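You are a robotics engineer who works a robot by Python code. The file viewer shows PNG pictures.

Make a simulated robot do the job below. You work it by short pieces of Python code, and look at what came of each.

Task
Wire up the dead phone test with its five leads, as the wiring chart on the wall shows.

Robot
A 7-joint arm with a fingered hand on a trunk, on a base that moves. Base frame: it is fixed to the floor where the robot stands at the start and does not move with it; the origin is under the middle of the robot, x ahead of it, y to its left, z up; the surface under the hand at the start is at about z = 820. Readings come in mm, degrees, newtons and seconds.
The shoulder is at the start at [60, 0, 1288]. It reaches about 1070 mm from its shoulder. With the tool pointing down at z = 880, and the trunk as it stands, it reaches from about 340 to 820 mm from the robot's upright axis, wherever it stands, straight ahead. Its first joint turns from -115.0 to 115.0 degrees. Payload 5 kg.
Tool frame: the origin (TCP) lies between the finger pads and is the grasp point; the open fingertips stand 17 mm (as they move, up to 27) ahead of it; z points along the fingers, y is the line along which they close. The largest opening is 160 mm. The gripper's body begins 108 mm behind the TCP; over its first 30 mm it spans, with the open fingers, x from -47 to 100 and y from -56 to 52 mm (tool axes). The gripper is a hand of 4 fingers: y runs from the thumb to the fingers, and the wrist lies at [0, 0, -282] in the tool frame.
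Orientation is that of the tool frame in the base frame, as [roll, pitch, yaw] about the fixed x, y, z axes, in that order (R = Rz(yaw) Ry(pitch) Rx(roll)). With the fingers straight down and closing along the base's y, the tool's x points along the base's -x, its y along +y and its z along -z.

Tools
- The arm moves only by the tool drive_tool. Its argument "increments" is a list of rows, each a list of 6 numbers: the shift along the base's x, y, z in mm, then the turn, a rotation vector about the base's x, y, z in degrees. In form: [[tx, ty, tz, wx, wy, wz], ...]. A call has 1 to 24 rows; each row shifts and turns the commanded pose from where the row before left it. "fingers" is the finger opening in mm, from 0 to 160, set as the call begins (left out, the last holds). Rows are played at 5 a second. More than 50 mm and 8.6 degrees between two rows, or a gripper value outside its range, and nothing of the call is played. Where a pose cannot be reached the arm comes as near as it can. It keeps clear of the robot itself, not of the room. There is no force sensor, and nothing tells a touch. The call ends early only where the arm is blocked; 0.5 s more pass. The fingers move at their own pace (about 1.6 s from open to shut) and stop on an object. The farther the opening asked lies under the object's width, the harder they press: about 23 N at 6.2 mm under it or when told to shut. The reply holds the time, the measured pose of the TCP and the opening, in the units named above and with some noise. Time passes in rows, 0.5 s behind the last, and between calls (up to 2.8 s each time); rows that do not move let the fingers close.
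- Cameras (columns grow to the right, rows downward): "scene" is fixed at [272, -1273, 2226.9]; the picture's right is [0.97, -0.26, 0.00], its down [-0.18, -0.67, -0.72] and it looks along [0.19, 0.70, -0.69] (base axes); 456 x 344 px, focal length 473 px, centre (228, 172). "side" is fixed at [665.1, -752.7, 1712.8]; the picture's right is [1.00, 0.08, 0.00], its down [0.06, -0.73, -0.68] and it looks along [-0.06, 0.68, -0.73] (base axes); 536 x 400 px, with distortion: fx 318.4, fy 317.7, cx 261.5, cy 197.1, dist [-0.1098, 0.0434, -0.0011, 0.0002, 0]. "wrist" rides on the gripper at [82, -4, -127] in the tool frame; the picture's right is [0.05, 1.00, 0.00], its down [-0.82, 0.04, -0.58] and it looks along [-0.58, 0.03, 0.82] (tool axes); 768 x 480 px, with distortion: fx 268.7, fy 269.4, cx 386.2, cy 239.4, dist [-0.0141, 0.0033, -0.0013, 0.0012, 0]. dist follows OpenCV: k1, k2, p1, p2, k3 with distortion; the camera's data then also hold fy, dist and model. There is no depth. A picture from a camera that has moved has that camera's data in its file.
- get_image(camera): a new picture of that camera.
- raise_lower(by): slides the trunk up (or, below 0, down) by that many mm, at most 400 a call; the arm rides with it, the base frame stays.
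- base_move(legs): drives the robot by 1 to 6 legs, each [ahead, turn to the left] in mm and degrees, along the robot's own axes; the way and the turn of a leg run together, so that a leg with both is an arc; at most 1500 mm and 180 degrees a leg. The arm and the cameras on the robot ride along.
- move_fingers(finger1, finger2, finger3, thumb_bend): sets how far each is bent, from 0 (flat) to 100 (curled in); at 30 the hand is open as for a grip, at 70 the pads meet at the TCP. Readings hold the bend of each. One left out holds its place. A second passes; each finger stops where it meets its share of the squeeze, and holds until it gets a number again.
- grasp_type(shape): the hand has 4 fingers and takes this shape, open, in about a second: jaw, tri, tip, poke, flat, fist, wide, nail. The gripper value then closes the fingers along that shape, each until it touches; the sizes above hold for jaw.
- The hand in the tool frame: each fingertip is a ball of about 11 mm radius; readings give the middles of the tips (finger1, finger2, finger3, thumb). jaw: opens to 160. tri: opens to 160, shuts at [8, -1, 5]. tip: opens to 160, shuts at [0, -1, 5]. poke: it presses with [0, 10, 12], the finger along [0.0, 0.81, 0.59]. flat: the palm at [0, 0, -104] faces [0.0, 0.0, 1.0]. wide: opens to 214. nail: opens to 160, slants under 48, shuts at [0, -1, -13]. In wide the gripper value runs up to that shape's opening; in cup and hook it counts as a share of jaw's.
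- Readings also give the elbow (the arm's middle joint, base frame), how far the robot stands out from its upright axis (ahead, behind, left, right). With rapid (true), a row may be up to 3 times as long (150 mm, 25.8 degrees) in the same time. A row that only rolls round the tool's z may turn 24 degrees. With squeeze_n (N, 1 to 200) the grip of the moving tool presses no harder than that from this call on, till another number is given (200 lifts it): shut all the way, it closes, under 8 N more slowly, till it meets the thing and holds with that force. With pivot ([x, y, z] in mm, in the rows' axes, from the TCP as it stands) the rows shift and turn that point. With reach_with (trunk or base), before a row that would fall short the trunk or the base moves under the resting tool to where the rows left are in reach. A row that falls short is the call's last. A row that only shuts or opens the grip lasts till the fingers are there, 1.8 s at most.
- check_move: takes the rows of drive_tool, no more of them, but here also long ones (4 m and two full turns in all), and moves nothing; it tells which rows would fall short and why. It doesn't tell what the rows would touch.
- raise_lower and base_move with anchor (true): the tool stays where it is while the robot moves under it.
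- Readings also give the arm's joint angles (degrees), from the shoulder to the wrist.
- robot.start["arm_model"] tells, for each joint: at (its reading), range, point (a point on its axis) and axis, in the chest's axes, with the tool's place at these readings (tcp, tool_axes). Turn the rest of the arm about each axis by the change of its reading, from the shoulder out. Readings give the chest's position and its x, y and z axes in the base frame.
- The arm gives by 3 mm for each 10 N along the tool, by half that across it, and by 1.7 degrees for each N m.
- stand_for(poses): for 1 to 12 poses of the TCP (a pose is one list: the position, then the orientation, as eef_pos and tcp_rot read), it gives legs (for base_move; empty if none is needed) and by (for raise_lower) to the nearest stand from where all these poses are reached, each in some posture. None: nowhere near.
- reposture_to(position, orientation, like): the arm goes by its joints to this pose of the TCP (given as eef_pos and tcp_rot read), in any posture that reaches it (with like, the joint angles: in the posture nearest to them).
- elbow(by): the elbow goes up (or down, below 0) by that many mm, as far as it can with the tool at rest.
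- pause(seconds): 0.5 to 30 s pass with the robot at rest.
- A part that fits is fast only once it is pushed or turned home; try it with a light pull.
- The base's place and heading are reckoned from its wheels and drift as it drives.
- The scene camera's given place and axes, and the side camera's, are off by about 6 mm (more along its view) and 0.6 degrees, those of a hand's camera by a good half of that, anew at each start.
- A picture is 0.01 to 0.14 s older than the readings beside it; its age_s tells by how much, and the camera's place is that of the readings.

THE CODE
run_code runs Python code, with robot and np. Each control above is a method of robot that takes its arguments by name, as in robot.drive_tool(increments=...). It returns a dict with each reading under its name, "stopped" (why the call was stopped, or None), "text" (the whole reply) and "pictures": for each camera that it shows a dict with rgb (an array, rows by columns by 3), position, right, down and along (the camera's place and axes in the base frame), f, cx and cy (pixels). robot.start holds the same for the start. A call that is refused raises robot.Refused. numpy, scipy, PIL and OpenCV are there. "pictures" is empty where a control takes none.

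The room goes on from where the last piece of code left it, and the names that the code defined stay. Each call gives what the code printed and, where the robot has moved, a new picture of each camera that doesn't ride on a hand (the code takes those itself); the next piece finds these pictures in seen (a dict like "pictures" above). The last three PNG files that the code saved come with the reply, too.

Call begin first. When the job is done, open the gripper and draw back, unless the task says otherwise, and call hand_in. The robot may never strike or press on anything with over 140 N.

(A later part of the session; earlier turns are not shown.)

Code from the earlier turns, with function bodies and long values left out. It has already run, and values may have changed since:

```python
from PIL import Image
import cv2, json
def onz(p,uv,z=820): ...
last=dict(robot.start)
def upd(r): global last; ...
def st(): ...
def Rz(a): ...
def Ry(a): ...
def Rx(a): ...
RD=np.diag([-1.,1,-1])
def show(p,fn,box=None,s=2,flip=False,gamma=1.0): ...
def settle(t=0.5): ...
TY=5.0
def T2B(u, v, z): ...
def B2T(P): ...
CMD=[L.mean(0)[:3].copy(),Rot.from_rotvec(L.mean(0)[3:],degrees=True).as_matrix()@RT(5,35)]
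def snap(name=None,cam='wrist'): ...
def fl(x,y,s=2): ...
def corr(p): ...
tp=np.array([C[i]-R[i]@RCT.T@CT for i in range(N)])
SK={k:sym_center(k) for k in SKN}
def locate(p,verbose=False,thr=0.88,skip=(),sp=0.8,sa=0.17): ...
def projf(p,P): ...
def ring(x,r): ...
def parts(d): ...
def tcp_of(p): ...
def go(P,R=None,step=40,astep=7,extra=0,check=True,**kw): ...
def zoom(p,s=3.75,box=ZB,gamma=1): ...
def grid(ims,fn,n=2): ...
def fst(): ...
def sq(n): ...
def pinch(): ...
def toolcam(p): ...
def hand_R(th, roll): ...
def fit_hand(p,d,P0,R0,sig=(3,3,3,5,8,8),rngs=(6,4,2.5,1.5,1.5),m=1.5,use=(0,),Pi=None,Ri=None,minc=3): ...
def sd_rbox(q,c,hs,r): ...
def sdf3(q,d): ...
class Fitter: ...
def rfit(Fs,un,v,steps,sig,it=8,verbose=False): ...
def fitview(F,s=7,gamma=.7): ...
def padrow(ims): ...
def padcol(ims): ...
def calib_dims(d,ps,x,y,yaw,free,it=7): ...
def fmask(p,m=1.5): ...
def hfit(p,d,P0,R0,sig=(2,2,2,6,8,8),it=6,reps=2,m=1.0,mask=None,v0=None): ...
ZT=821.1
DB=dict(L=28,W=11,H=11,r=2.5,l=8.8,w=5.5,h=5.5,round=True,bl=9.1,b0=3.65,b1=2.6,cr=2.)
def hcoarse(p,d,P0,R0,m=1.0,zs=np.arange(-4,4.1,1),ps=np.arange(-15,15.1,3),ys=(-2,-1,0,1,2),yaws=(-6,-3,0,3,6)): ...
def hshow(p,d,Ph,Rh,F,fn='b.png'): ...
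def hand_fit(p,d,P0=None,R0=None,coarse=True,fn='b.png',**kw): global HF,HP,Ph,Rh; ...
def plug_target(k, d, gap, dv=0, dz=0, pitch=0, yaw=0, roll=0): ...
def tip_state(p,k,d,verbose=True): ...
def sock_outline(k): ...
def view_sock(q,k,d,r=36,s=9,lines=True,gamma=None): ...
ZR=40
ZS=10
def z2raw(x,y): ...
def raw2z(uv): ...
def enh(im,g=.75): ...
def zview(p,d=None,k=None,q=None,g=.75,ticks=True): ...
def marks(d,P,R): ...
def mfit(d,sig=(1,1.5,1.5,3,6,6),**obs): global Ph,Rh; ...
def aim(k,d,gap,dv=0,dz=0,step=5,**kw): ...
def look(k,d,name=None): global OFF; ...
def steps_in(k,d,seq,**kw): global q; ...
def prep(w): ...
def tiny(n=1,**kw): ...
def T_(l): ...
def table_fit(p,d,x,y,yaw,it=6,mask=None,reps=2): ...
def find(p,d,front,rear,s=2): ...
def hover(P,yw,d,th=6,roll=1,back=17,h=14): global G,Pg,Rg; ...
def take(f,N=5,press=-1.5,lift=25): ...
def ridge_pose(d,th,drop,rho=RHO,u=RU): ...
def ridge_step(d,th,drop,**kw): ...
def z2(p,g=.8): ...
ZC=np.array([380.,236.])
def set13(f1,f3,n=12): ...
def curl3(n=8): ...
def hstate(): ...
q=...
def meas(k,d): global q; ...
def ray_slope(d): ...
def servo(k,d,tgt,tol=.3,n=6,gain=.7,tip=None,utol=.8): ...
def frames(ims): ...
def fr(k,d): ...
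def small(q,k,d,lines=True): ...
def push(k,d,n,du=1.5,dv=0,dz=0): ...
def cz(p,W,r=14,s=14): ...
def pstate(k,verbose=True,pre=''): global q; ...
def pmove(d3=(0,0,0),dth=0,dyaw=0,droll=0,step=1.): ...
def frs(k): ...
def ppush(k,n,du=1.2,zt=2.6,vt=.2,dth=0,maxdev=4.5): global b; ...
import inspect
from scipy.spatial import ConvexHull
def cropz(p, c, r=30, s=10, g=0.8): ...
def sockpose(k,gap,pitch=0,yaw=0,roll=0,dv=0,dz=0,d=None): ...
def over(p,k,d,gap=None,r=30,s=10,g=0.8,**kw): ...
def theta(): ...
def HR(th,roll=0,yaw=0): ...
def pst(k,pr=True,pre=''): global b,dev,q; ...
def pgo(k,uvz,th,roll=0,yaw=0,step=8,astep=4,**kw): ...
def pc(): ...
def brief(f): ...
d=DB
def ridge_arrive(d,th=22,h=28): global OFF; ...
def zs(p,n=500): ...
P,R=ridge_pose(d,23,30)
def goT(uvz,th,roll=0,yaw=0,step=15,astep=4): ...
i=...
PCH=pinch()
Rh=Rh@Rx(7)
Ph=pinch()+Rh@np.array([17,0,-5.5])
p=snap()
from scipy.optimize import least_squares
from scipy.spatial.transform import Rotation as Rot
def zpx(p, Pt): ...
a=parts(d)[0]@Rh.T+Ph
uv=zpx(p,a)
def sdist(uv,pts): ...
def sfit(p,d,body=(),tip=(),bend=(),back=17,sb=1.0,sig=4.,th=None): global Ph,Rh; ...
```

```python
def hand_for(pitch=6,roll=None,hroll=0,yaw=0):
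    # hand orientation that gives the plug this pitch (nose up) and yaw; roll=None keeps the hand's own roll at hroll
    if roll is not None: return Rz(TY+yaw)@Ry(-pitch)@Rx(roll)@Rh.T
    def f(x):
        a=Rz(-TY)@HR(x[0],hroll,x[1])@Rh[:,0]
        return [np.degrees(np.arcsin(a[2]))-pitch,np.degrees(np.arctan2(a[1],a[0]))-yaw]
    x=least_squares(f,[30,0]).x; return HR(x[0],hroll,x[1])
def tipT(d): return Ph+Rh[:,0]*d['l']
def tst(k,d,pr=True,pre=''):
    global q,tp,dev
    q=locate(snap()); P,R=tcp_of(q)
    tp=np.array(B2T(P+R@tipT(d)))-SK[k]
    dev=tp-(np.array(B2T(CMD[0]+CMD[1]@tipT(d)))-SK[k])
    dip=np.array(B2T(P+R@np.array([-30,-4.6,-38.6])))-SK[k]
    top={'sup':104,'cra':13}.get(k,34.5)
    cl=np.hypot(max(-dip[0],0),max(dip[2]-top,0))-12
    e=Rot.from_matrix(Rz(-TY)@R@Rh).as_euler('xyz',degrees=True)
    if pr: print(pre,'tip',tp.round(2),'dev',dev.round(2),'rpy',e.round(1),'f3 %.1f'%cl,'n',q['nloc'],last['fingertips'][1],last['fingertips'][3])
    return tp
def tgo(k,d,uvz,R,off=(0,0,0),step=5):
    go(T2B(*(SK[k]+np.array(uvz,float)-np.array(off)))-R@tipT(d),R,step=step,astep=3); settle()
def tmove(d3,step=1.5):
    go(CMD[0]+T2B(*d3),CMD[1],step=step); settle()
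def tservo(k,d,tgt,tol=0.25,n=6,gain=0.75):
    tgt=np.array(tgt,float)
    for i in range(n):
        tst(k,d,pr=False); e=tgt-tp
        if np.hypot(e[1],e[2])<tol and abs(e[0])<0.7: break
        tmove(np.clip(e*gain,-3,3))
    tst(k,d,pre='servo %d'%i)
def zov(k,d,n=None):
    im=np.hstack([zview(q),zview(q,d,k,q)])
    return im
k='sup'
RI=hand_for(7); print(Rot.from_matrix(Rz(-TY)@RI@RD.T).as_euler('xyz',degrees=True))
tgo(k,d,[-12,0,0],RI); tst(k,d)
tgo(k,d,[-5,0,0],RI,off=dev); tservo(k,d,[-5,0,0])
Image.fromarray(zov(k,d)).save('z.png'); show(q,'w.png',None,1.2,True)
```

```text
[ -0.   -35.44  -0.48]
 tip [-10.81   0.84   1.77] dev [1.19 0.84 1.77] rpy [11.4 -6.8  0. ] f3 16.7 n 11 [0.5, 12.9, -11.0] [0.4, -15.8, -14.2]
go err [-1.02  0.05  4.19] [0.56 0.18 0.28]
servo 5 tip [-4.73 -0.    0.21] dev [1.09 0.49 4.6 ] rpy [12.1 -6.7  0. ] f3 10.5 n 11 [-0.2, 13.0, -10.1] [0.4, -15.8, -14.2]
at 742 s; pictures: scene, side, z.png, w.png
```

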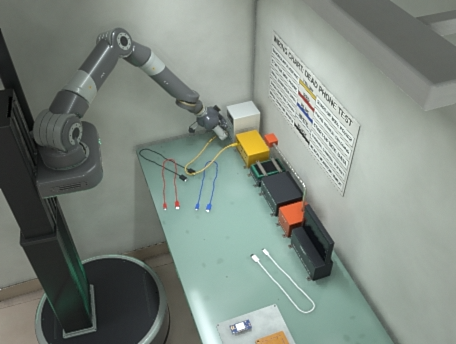

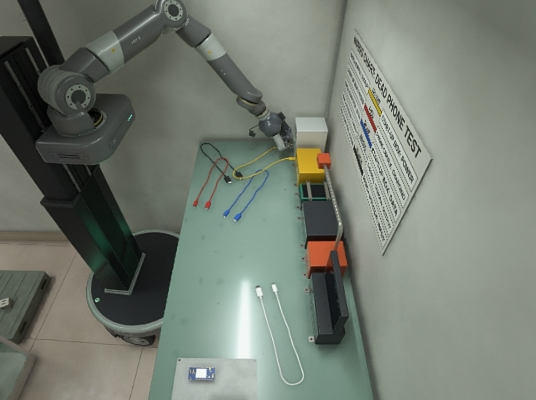

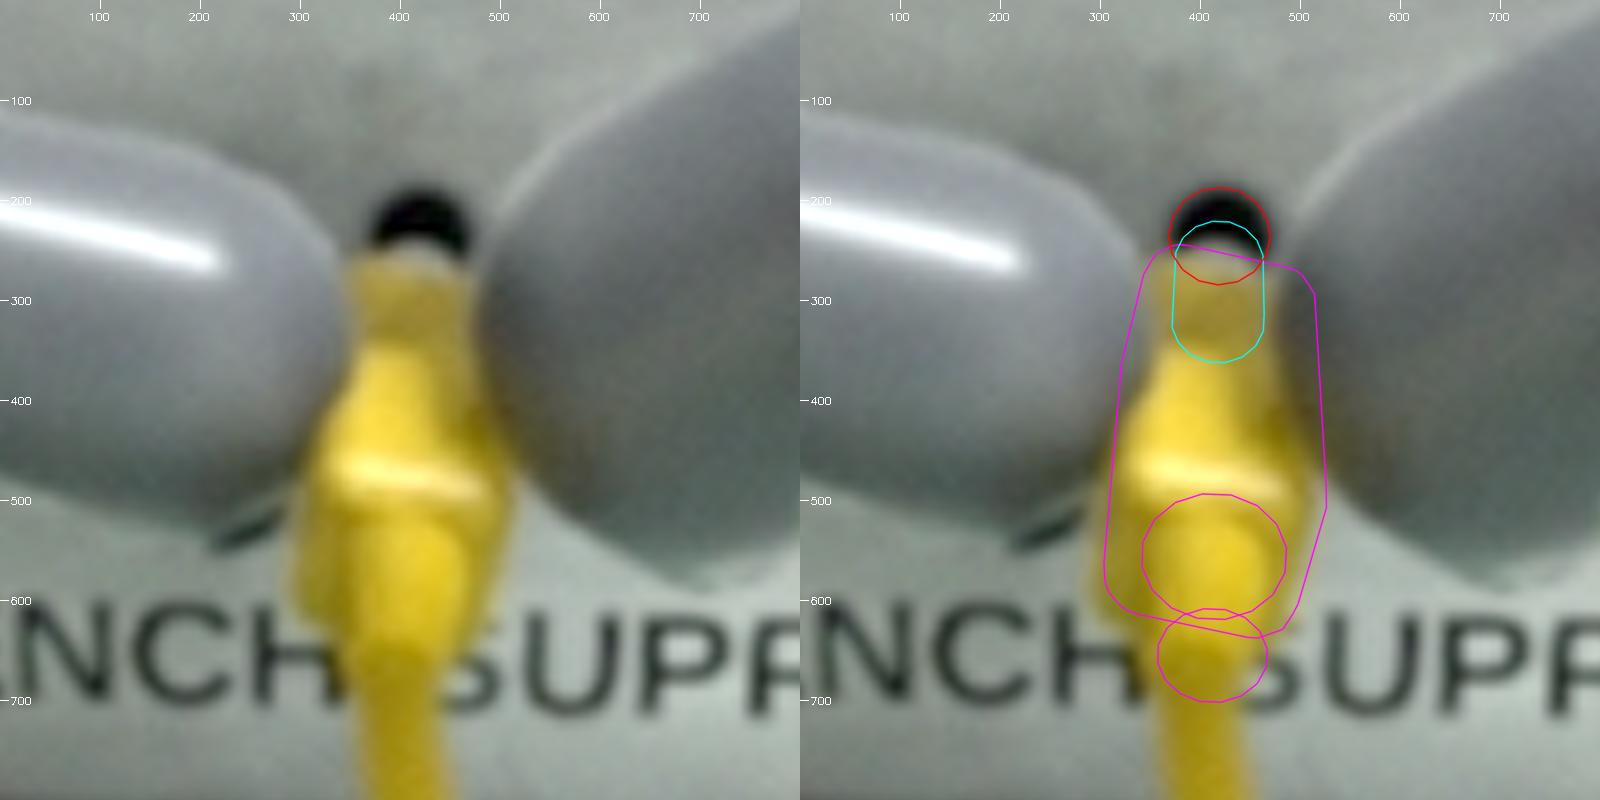

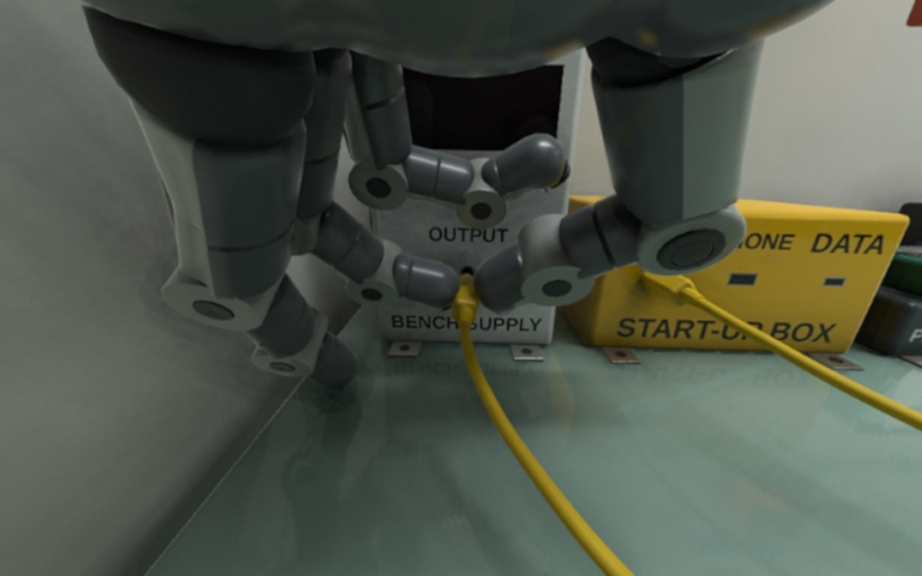

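```python
p=q
sfit(p,d,body=[(370,258),(455,272),(291,590),(298,520),(325,628),(512,510),(490,590)],bend=[(400,648)],back=17.5)
RI=hand_for(6,hroll=8)
tgo(k,d,[-4,0,0.5],RI,off=[1.1,0.6,1.8],step=2); tst(k,d)
tservo(k,d,[-3,0,0],n=3)
Image.fromarray(zov(k,d)).save('z.png')
```

```text
res [ 0. -2. -3.  1. -3.  0. -2. -2.] sd [0.99 0.5  0.49 2.71 0.65 1.3 ]
shoulder rel pinch [17.99 -1.73 -7.23] hand tilt,roll,yaw rel plug [ 25.19 -14.71   2.27]
 tip [-4.59 -0.16  0.34] dev [0.51 0.44 1.64] rpy [22.9 -5.9  0. ] f3 8.9 n 11 [-0.2, 13.0, -10.1] [0.6, -14.9, -14.7]
servo 1 tip [-3.31  0.11 -0.09] dev [0.59 0.59 1.47] rpy [22.9 -6.   0. ] f3 7.6 n 10 [-0.2, 13.0, -10.1] [0.6, -14.9, -14.7]
at 745 s; pictures: scene, side, z.png
```

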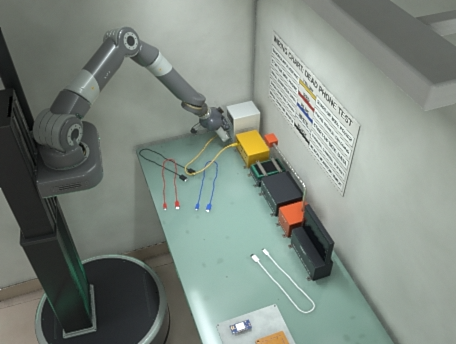

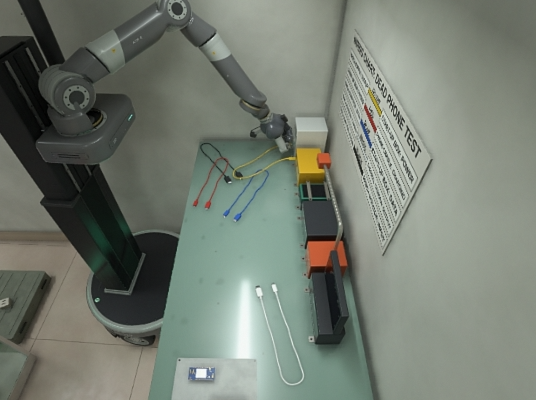

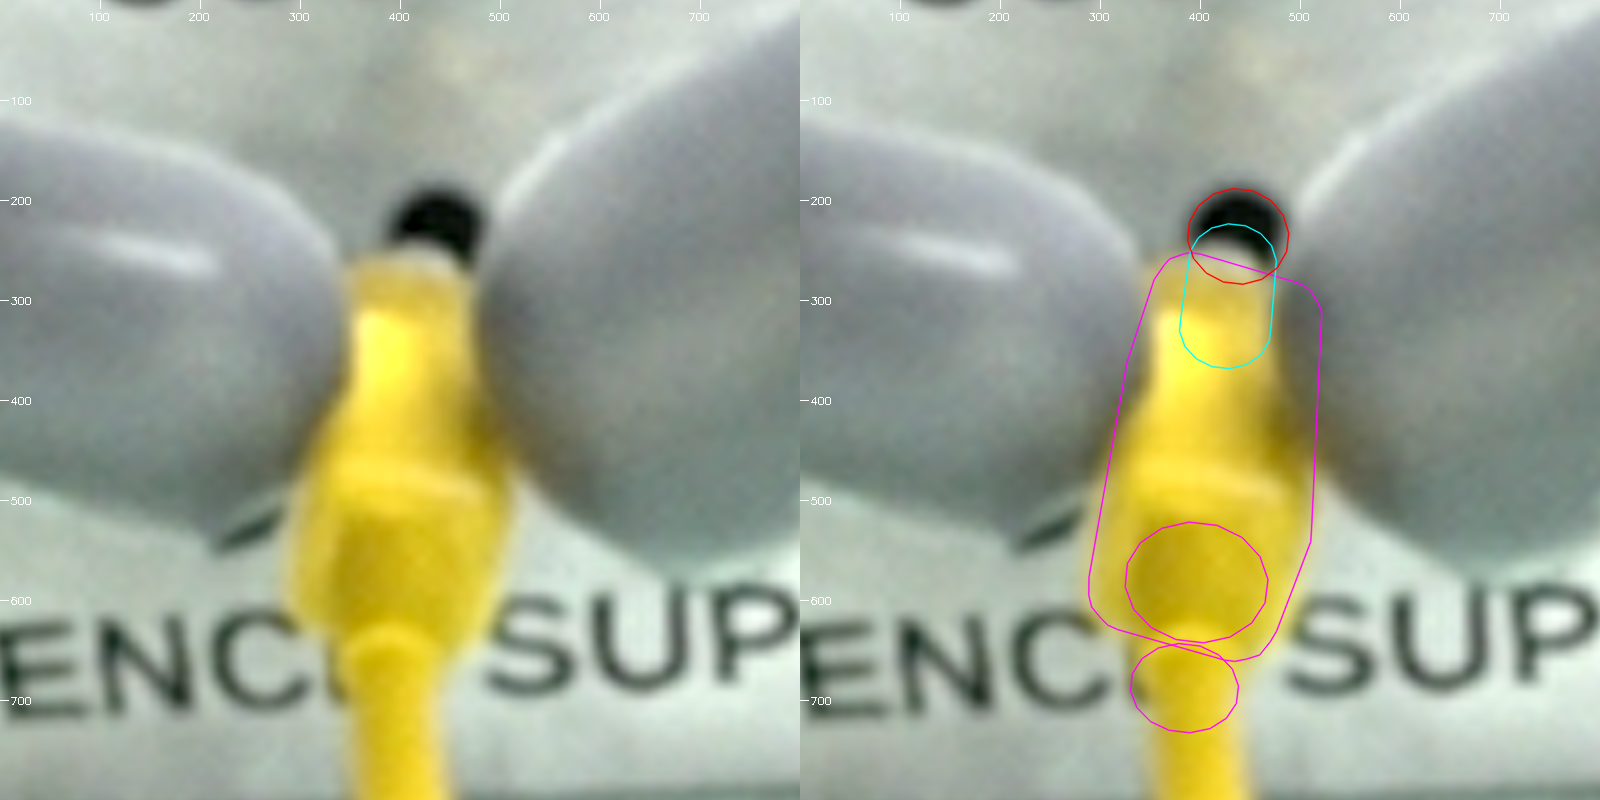

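```python
sfit(q,d,body=[(360,262),(455,280),(288,590),(297,520),(320,632),(511,510),(490,595),(455,660)],tip=[(420,238),(388,250),(455,253)],bend=[(392,630)],back=18)
RI=hand_for(7,hroll=8)
tgo(k,d,[-3,0,0],RI,off=dev,step=2)
tservo(k,d,[-2.5,0,0],n=4,tol=0.2)
ims=[zs(q,400)]
def tpush(k,d,n,du=1.2,ims=None,maxdev=2.5,zt=0.,vt=0.,dev0=None):
    d0=dev.copy() if dev0 is None else np.array(dev0)
    for i in range(n):
        tmove([du,np.clip(0.6*(vt-tp[1]),-.4,.4),np.clip(0.6*(zt-tp[2]),-.4,.4)])
        tst(k,d)
        if ims is not None: ims.append(cv2.resize(zview(q,d,k,q),(400,400),interpolation=cv2.INTER_AREA))
        if dev[0]-d0[0]<-maxdev: break
tpush(k,d,5,ims=ims,maxdev=1.6)
grid(ims,'a.png',3)
```

```text
res [ 4. -0.  0. -1.  1. -1. -0.  5. -1. -1.  1.  3.] sd [0.88 0.2  0.47 2.47 0.44 0.49]
shoulder rel pinch [17.42 -1.82 -6.83] hand tilt,roll,yaw rel plug [ 27.8  -13.75   0.93]
servo 1 tip [-2.75 -0.06  0.02] dev [0.59 0.35 0.95] rpy [21.7 -6.9 -0.2] f3 8.5 n 8 [-0.2, 13.0, -10.1] [0.6, -14.9, -14.7]
 tip [-1.81 -0.16  0.91] dev [0.33 0.22 1.85] rpy [21.8 -6.8 -0.2] f3 7.5 n 11 [-0.2, 13.0, -10.1] [0.6, -14.9, -14.7]
 tip [-0.05 -0.45  0.35] dev [ 0.89 -0.17  1.68] rpy [21.7 -6.8 -0.2] f3 5.8 n 9 [-0.2, 13.0, -10.1] [0.6, -14.9, -14.7]
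 tip [ 0.56 -0.51  0.21] dev [ 0.3  -0.5   1.75] rpy [21.7 -6.8 -0.2] f3 5.1 n 9 [-0.2, 13.0, -10.1] [0.6, -14.9, -14.7]
 tip [ 1.75 -0.15 -0.52] dev [ 0.29 -0.45  1.15] rpy [21.7 -6.8 -0.2] f3 4.0 n 9 [-0.2, 13.0, -10.1] [0.6, -14.9, -14.7]
 tip [ 2.26  0.44 -0.43] dev [-0.4   0.05  0.93] rpy [21.7 -6.9 -0.2] f3 3.5 n 9 [-0.2, 13.0, -10.1] [0.6, -14.9, -14.7]
at 752 s; pictures: scene, side, a.png
```

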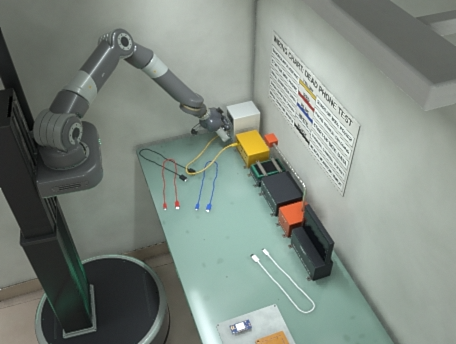

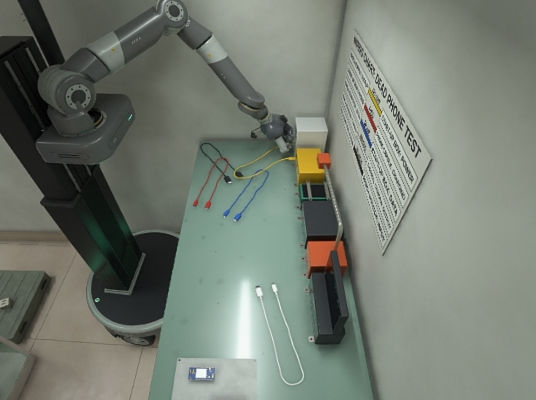

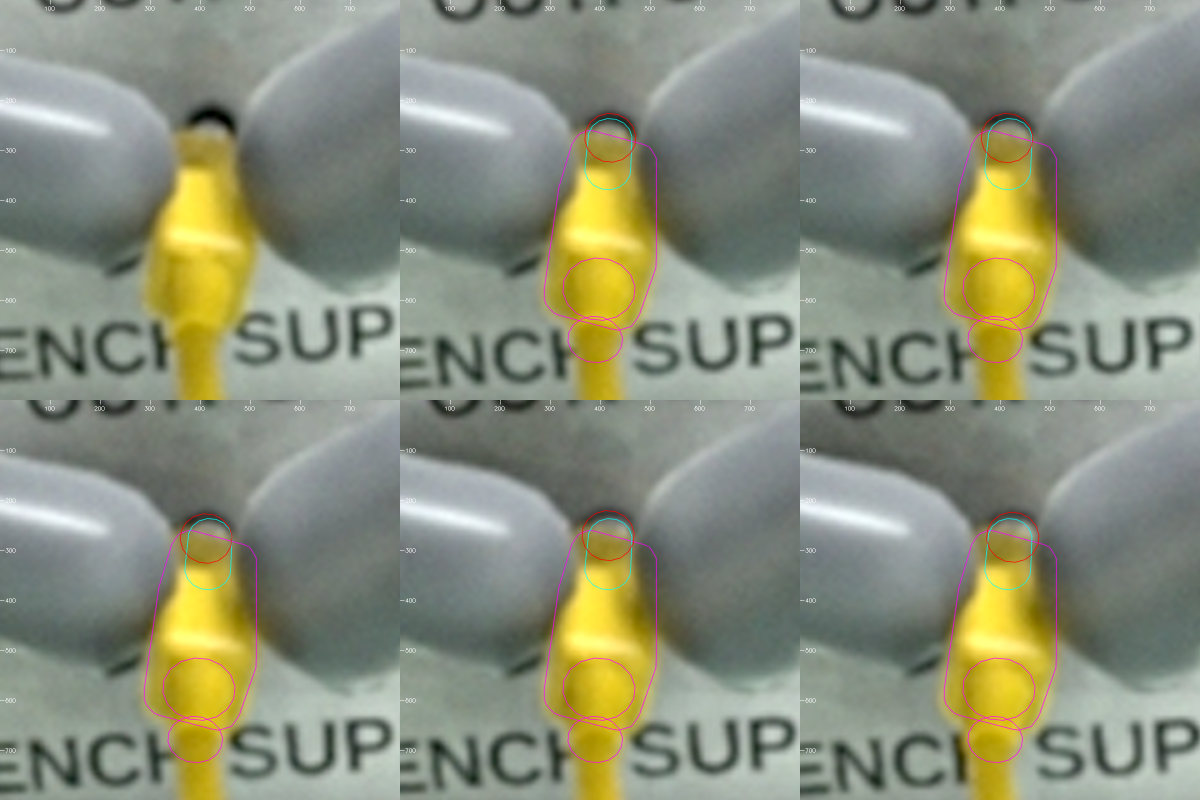

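```python
ims=[]
for i in range(4):
    tpush(k,d,1,du=1.1,ims=ims,zt=0,vt=0)
    if dev[0]<-1.5 or tp[0]>4.8: break
grid(ims,'a.png',4); Image.fromarray(zov(k,d)).save('z.png')
```

```text
tip [4.5  0.76 0.62] dev [0.74 0.63 1.72] rpy [21.7 -6.8 -0.2] f3 1.2 n 10 [0.0, 13.6, -11.3] [0.4, -15.5, -16.0]
 tip [ 5.26  0.34 -0.53] dev [0.4  0.61 0.94] rpy [21.7 -7.  -0.3] f3 0.6 n 12 [-0.6, 7.8, -13.4] [-0.3, -13.5, -12.6]
at 756 s; pictures: scene, side, a.png, z.png
```

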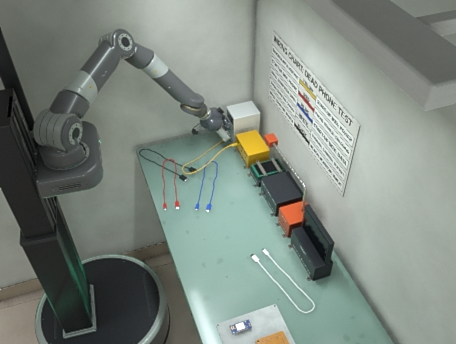

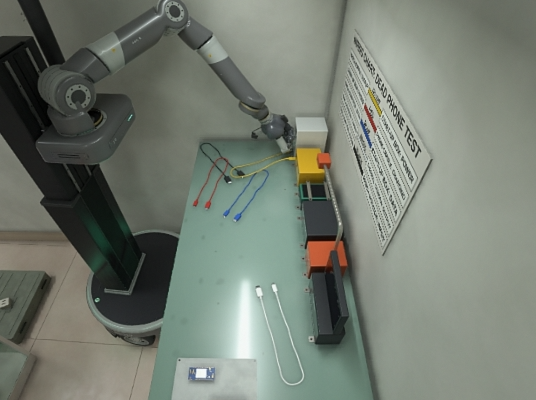

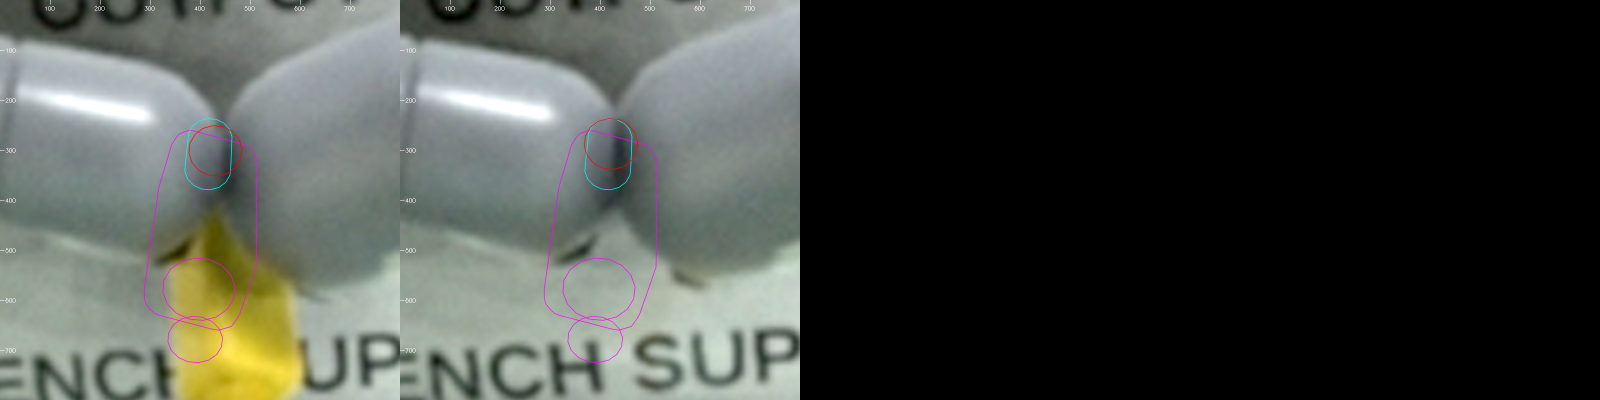

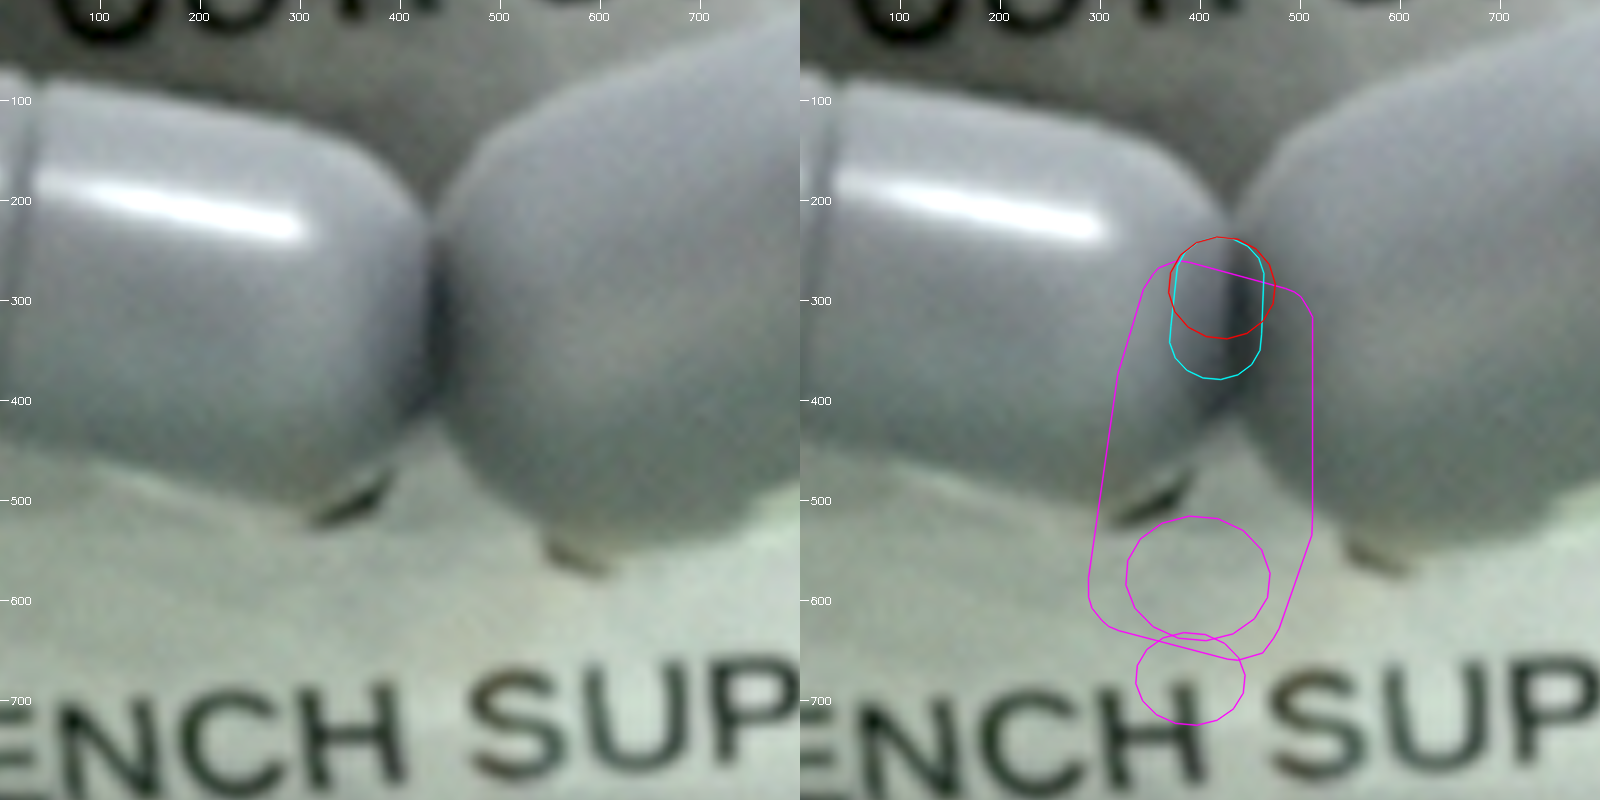

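```python
PCH=pinch()
tmove([-25,-5,10],step=8)
goT((660,255,930),12,step=15); settle(); st()
p=corr(snap()); show(p,'w.png',None,2,True)
```

```text
t 760.5 pos [638.8, 313.3, 917.7] rot [-180.0, 12.1, -175.1] w 65.8 J [-11.6, 57.9, 27.3, 88.8, -62.1, 41.0, -38.1] elb [393.8, 89.7, 1464.5] chest [0.8, 0.4, 1287.6]
at 761 s; pictures: scene, side, w.png
```

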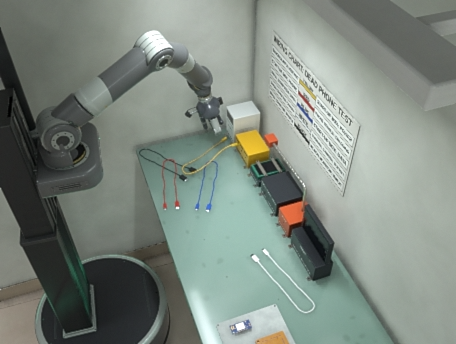

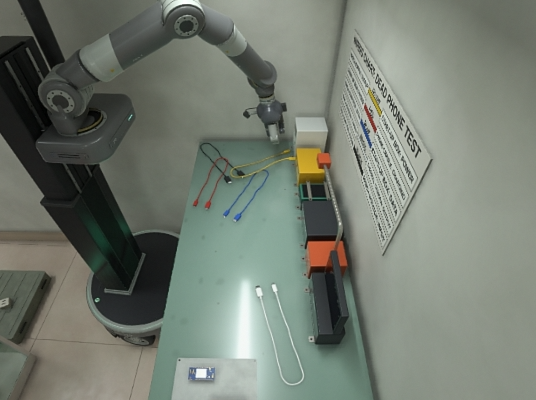

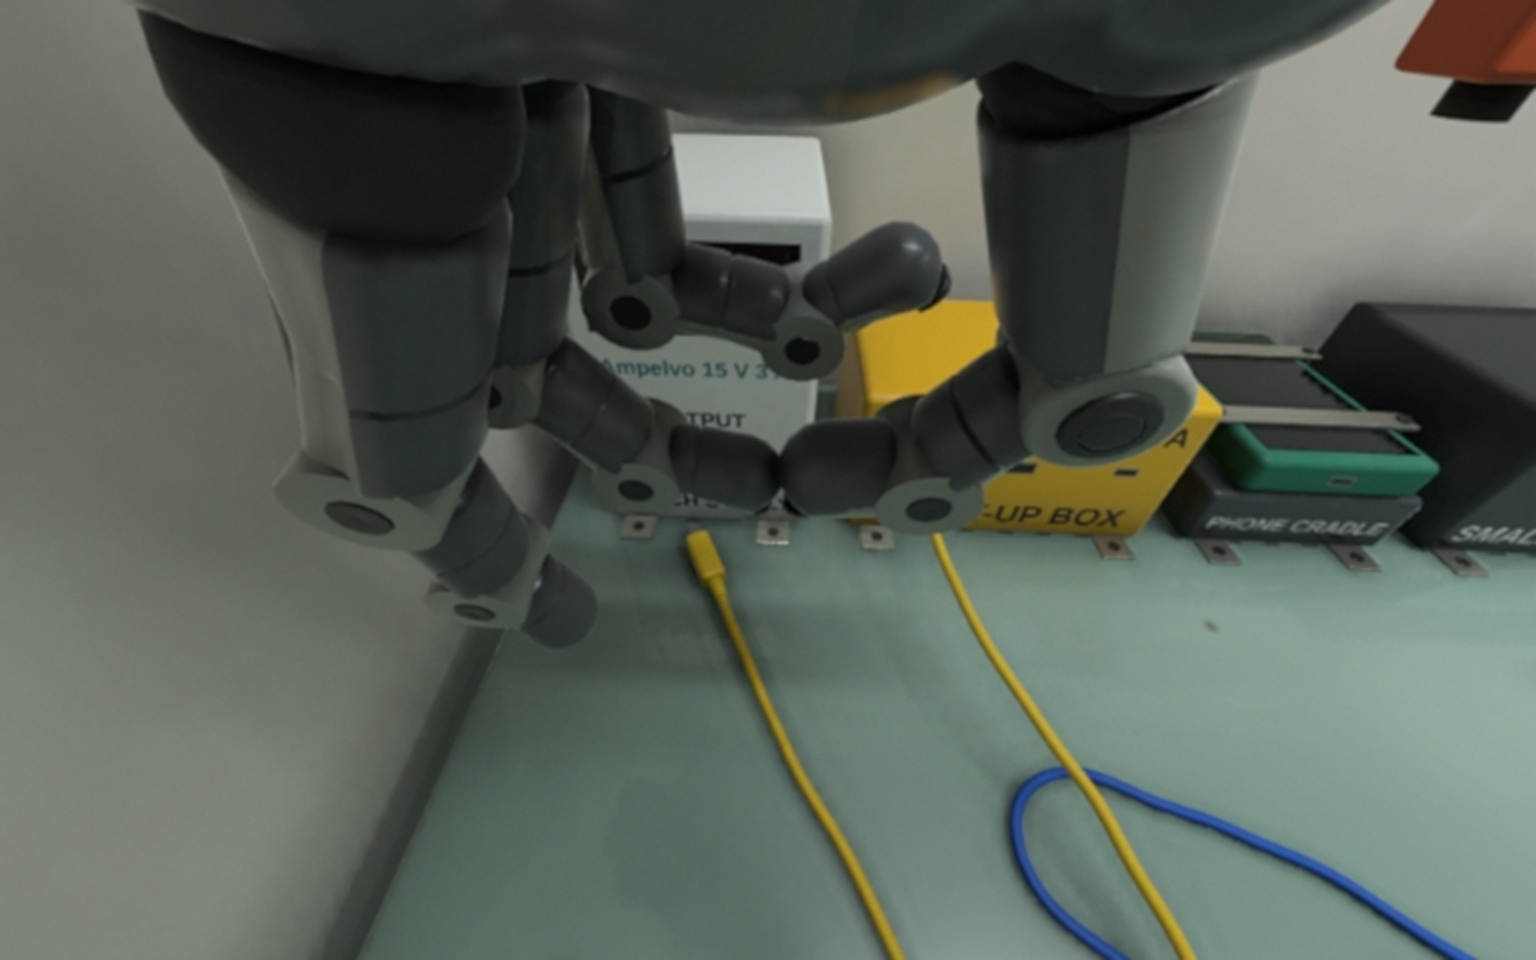

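```python
def tb(p,x,y,z=ZT+2,s=2): return np.array(B2T(onz(p,fl(x,y) if s==2 else fl(x*2/s,y*2/s),z))).round(0)
for xy in [(698,537),(712,578),(720,595),(755,680),(800,780),(850,860),(898,955)]: print('plug strand',xy,tb(p,*xy))
for xy in [(1075,765),(1125,860),(1187,955)]: print('pow strand',xy,tb(p,*xy))
for xy in [(1015,820),(1060,772),(1300,862)]: print('blue',xy,tb(p,*xy))
for xy in [(500,650),(430,820),(365,950)]: print('wall',xy,tb(p,*xy,z=ZT))
ps=snap('s','side'); show(ps,'s.png',(170,100,350,250),7)
```

```text
plug strand (698, 537) [733. 296. 823.]
plug strand (712, 578) [709. 286. 823.]
plug strand (720, 595) [699. 281. 823.]
plug strand (755, 680) [660. 263. 823.]
plug strand (800, 780) [624. 246. 823.]
plug strand (850, 860) [602. 230. 823.]
plug strand (898, 955) [579. 218. 823.]
pow strand (1075, 765) [634. 147. 823.]
pow strand (1125, 860) [605. 142. 823.]
pow strand (1187, 955) [583. 134. 823.]
blue (1015, 820) [615. 174. 823.]
blue (1060, 772) [631. 153. 823.]
blue (1300, 862) [607.  85. 823.]
wall (500, 650) [669. 370. 821.]
wall (430, 820) [606. 369. 821.]
wall (365, 950) [573. 371. 821.]
at 761 s; pictures: s.png
```

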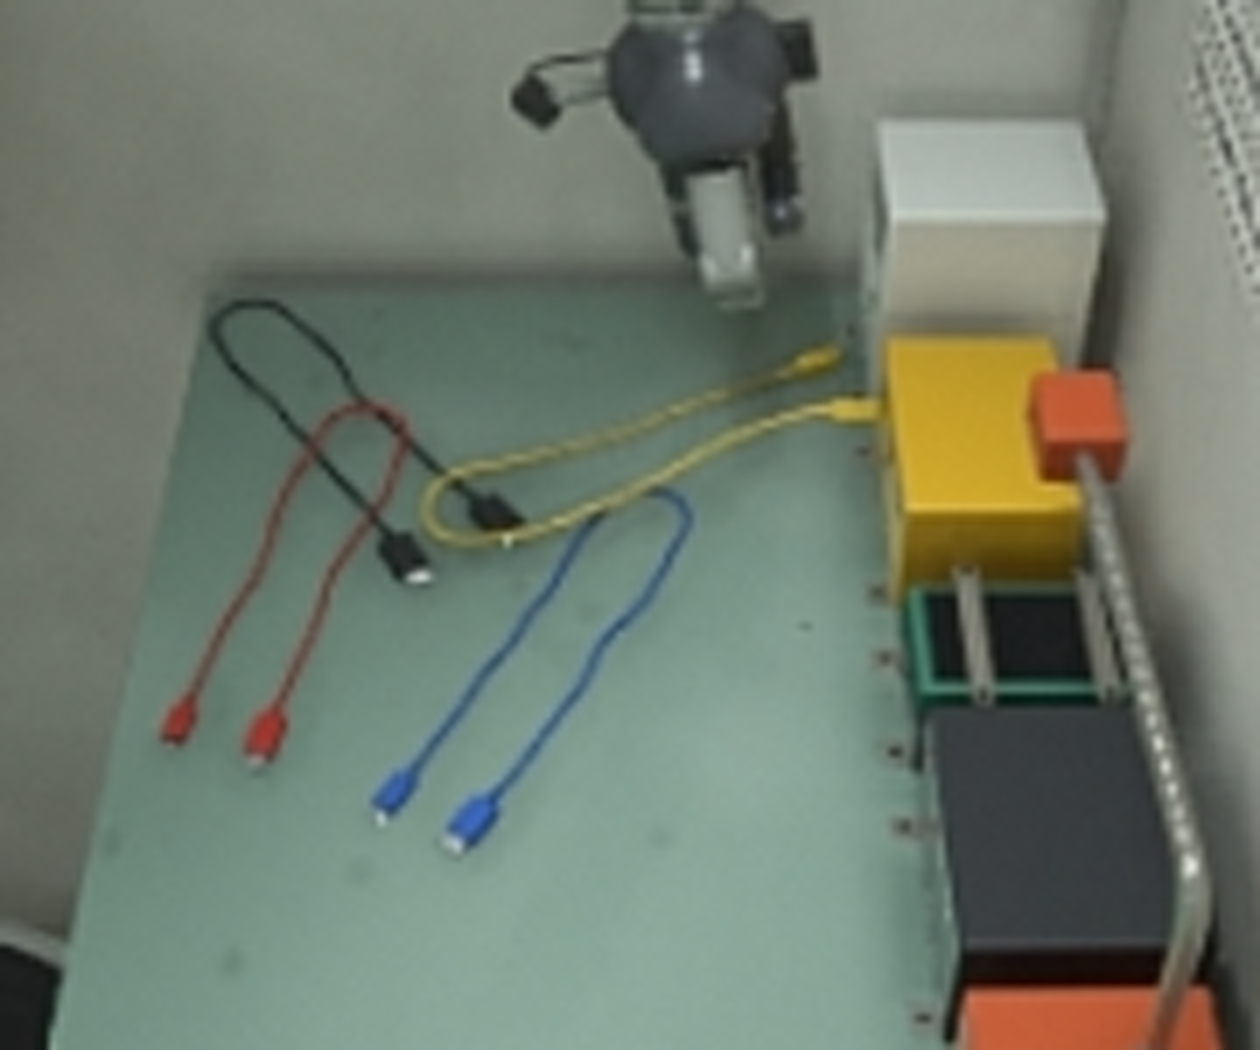

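```python
ql=locate(p); print(ql['nloc'])
r=find(ql,DB,(698,537),(711,574)); Pp_,yw=r; print(B2T(Pp_),yw-TY)
sq(200)
for i in range(3):
    upd(robot.move_fingers(finger1=100,finger2=63,finger3=100,thumb_bend=63))
fst()
PCH=np.array([0,0,5.])
c=np.array(B2T(Pp_-Rz(yw)[:,0]*21)); print(c)
goT((c[0]-15,c[1],870),27,yaw=5); goT((c[0],c[1],850),27,yaw=5); settle()
qq=locate(snap()); P,R=tcp_of(qq); off=np.array(B2T(P+R@PCH))-np.array([c[0],c[1],850]); print(off,qq['nloc']); st()
show(qq,'w.png',None,1.5,True)
```

```text
11
plug [702.18 358.16 826.  ] yaw 29.5 e 4.1
[730.73 295.6  826.  ] 24.50871559437453
  z [638.8, 313.3, 917.7] w 28.2 [92.0, 63.0, 100.0, 64.0] [[29.6, -25.9, -32.0], [-0.1, 25.5, 7.1], [-30.1, -26.2, -53.3], [-0.3, -20.9, -1.7]]
[711.62 286.88 826.  ]
[1.94 0.32 1.57] 9
t 767.6 pos [683.8, 348.0, 855.2] rot [179.8, 26.7, -170.2] w 41.3 J [-27.0, 63.6, 8.5, 86.5, -80.9, 19.1, -3.7] elb [380.1, 169.8, 1426.4] chest [-0.1, 0.7, 1287.8]
at 768 s; pictures: scene, side, w.png
```

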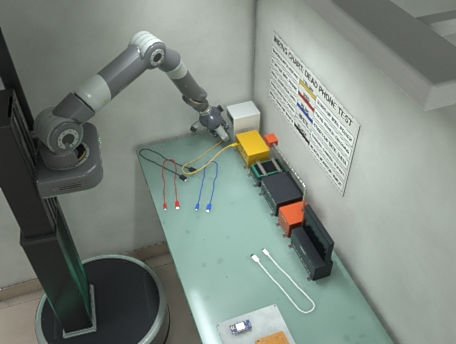

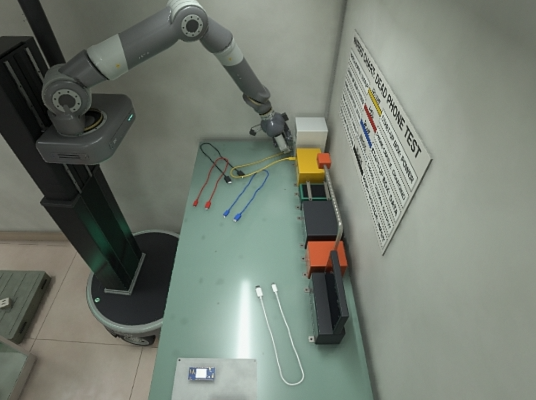

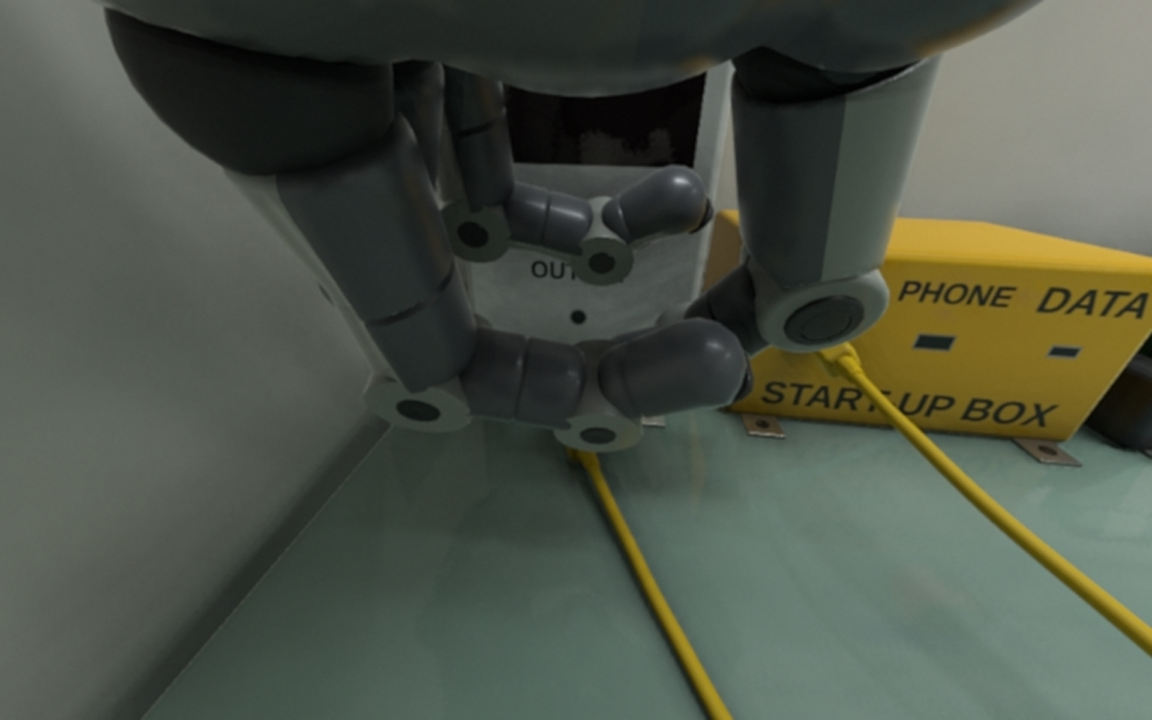

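```python
fst()
h=ZT+12.3
goT(np.array([c[0],c[1],h])-off,27,yaw=5,step=5); settle()
qq=locate(snap()); P,R=tcp_of(qq); print(np.array(B2T(P+R@PCH))-[c[0],c[1],h])
upd(robot.move_fingers(finger2=67,thumb_bend=67)); fst()
upd(robot.move_fingers(finger2=70,thumb_bend=70)); settle(); fst()
a=snap()
goT(np.array([c[0]-30,c[1]-12,h])-off,27,yaw=5,step=6); settle(); fst(); b_=snap()
grid([zoom(x,2.5,(284,60,484,260)) for x in (a,b_)],'a.png',2)
ps=snap('s','side'); show(ps,'s.png',(170,100,350,250),5)
```

```text
z [683.8, 348.0, 855.2] w 41.3 [100.0, 63.0, 100.0, 64.0] [[29.4, -25.6, -52.7], [-0.1, 25.5, 7.1], [-30.1, -26.2, -53.3], [0.5, -16.2, -5.5]]
[-0.22 -0.03  1.4 ]
  z [682.0, 347.5, 837.2] w 39.8 [100.0, 68.0, 100.0, 66.0] [[29.4, -25.6, -52.7], [-0.4, 15.9, 5.4], [-30.1, -26.2, -53.3], [0.8, -8.1, -10.1]]
  z [681.1, 347.7, 840.1] w 43.8 [100.0, 69.0, 100.0, 71.0] [[29.4, -25.6, -52.7], [0.1, 12.3, 5.4], [-30.1, -26.2, -53.3], [0.4, -3.4, -5.8]]
go err [4.48 0.93 2.32] [ 0.26  0.05 -0.26]
  z [654.9, 333.6, 839.0] w 44.0 [100.0, 70.0, 100.0, 71.0] [[29.4, -25.6, -52.7], [-0.2, 11.4, 7.0], [-30.1, -26.2, -53.3], [0.2, -5.7, -6.0]]
at 775 s; pictures: scene, side, a.png, s.png
```

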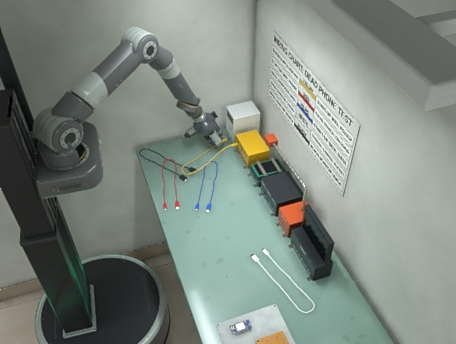

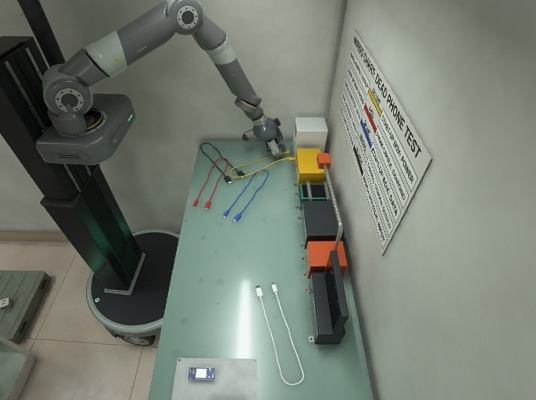

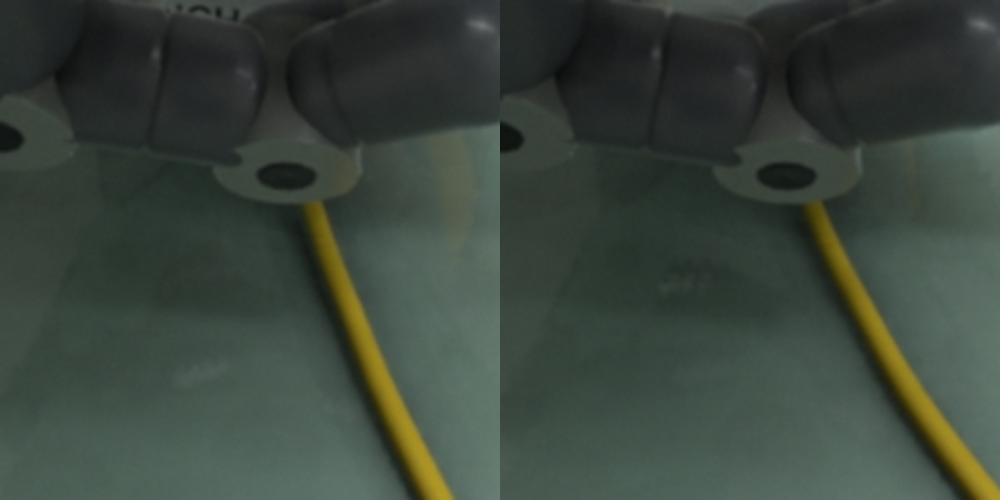

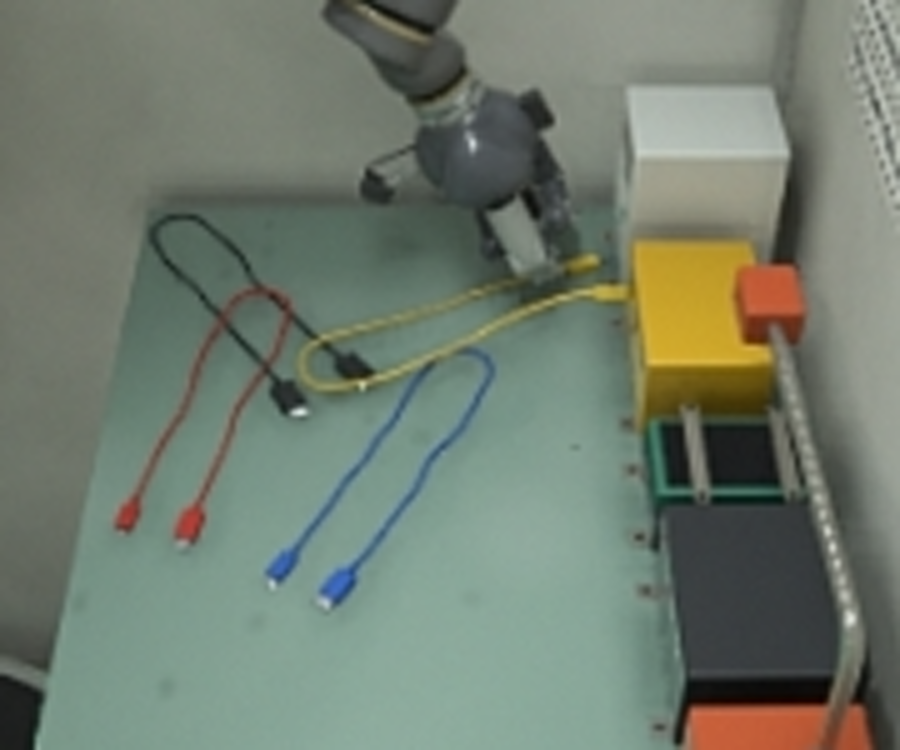

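```python
tmove([0,0,30],step=8)
upd(robot.move_fingers(finger2=70,thumb_bend=45)); upd(robot.move_fingers(finger2=70,thumb_bend=45))
goT((670,270,885),15,yaw=5); settle(); fst()
p=locate(snap()); show(p,'w.png',None,2,True); print(p['nloc'])
```

```text
go err [3.16 0.96 2.47] [ 0.1   0.02 -0.17]
  z [645.6, 328.3, 890.6] w 49.3 [100.0, 70.0, 100.0, 42.0] [[29.4, -25.6, -52.7], [-0.1, 10.8, 5.6], [-30.1, -26.2, -53.3], [-0.4, -50.2, -2.4]]
10
at 780 s; pictures: scene, side, w.png
```

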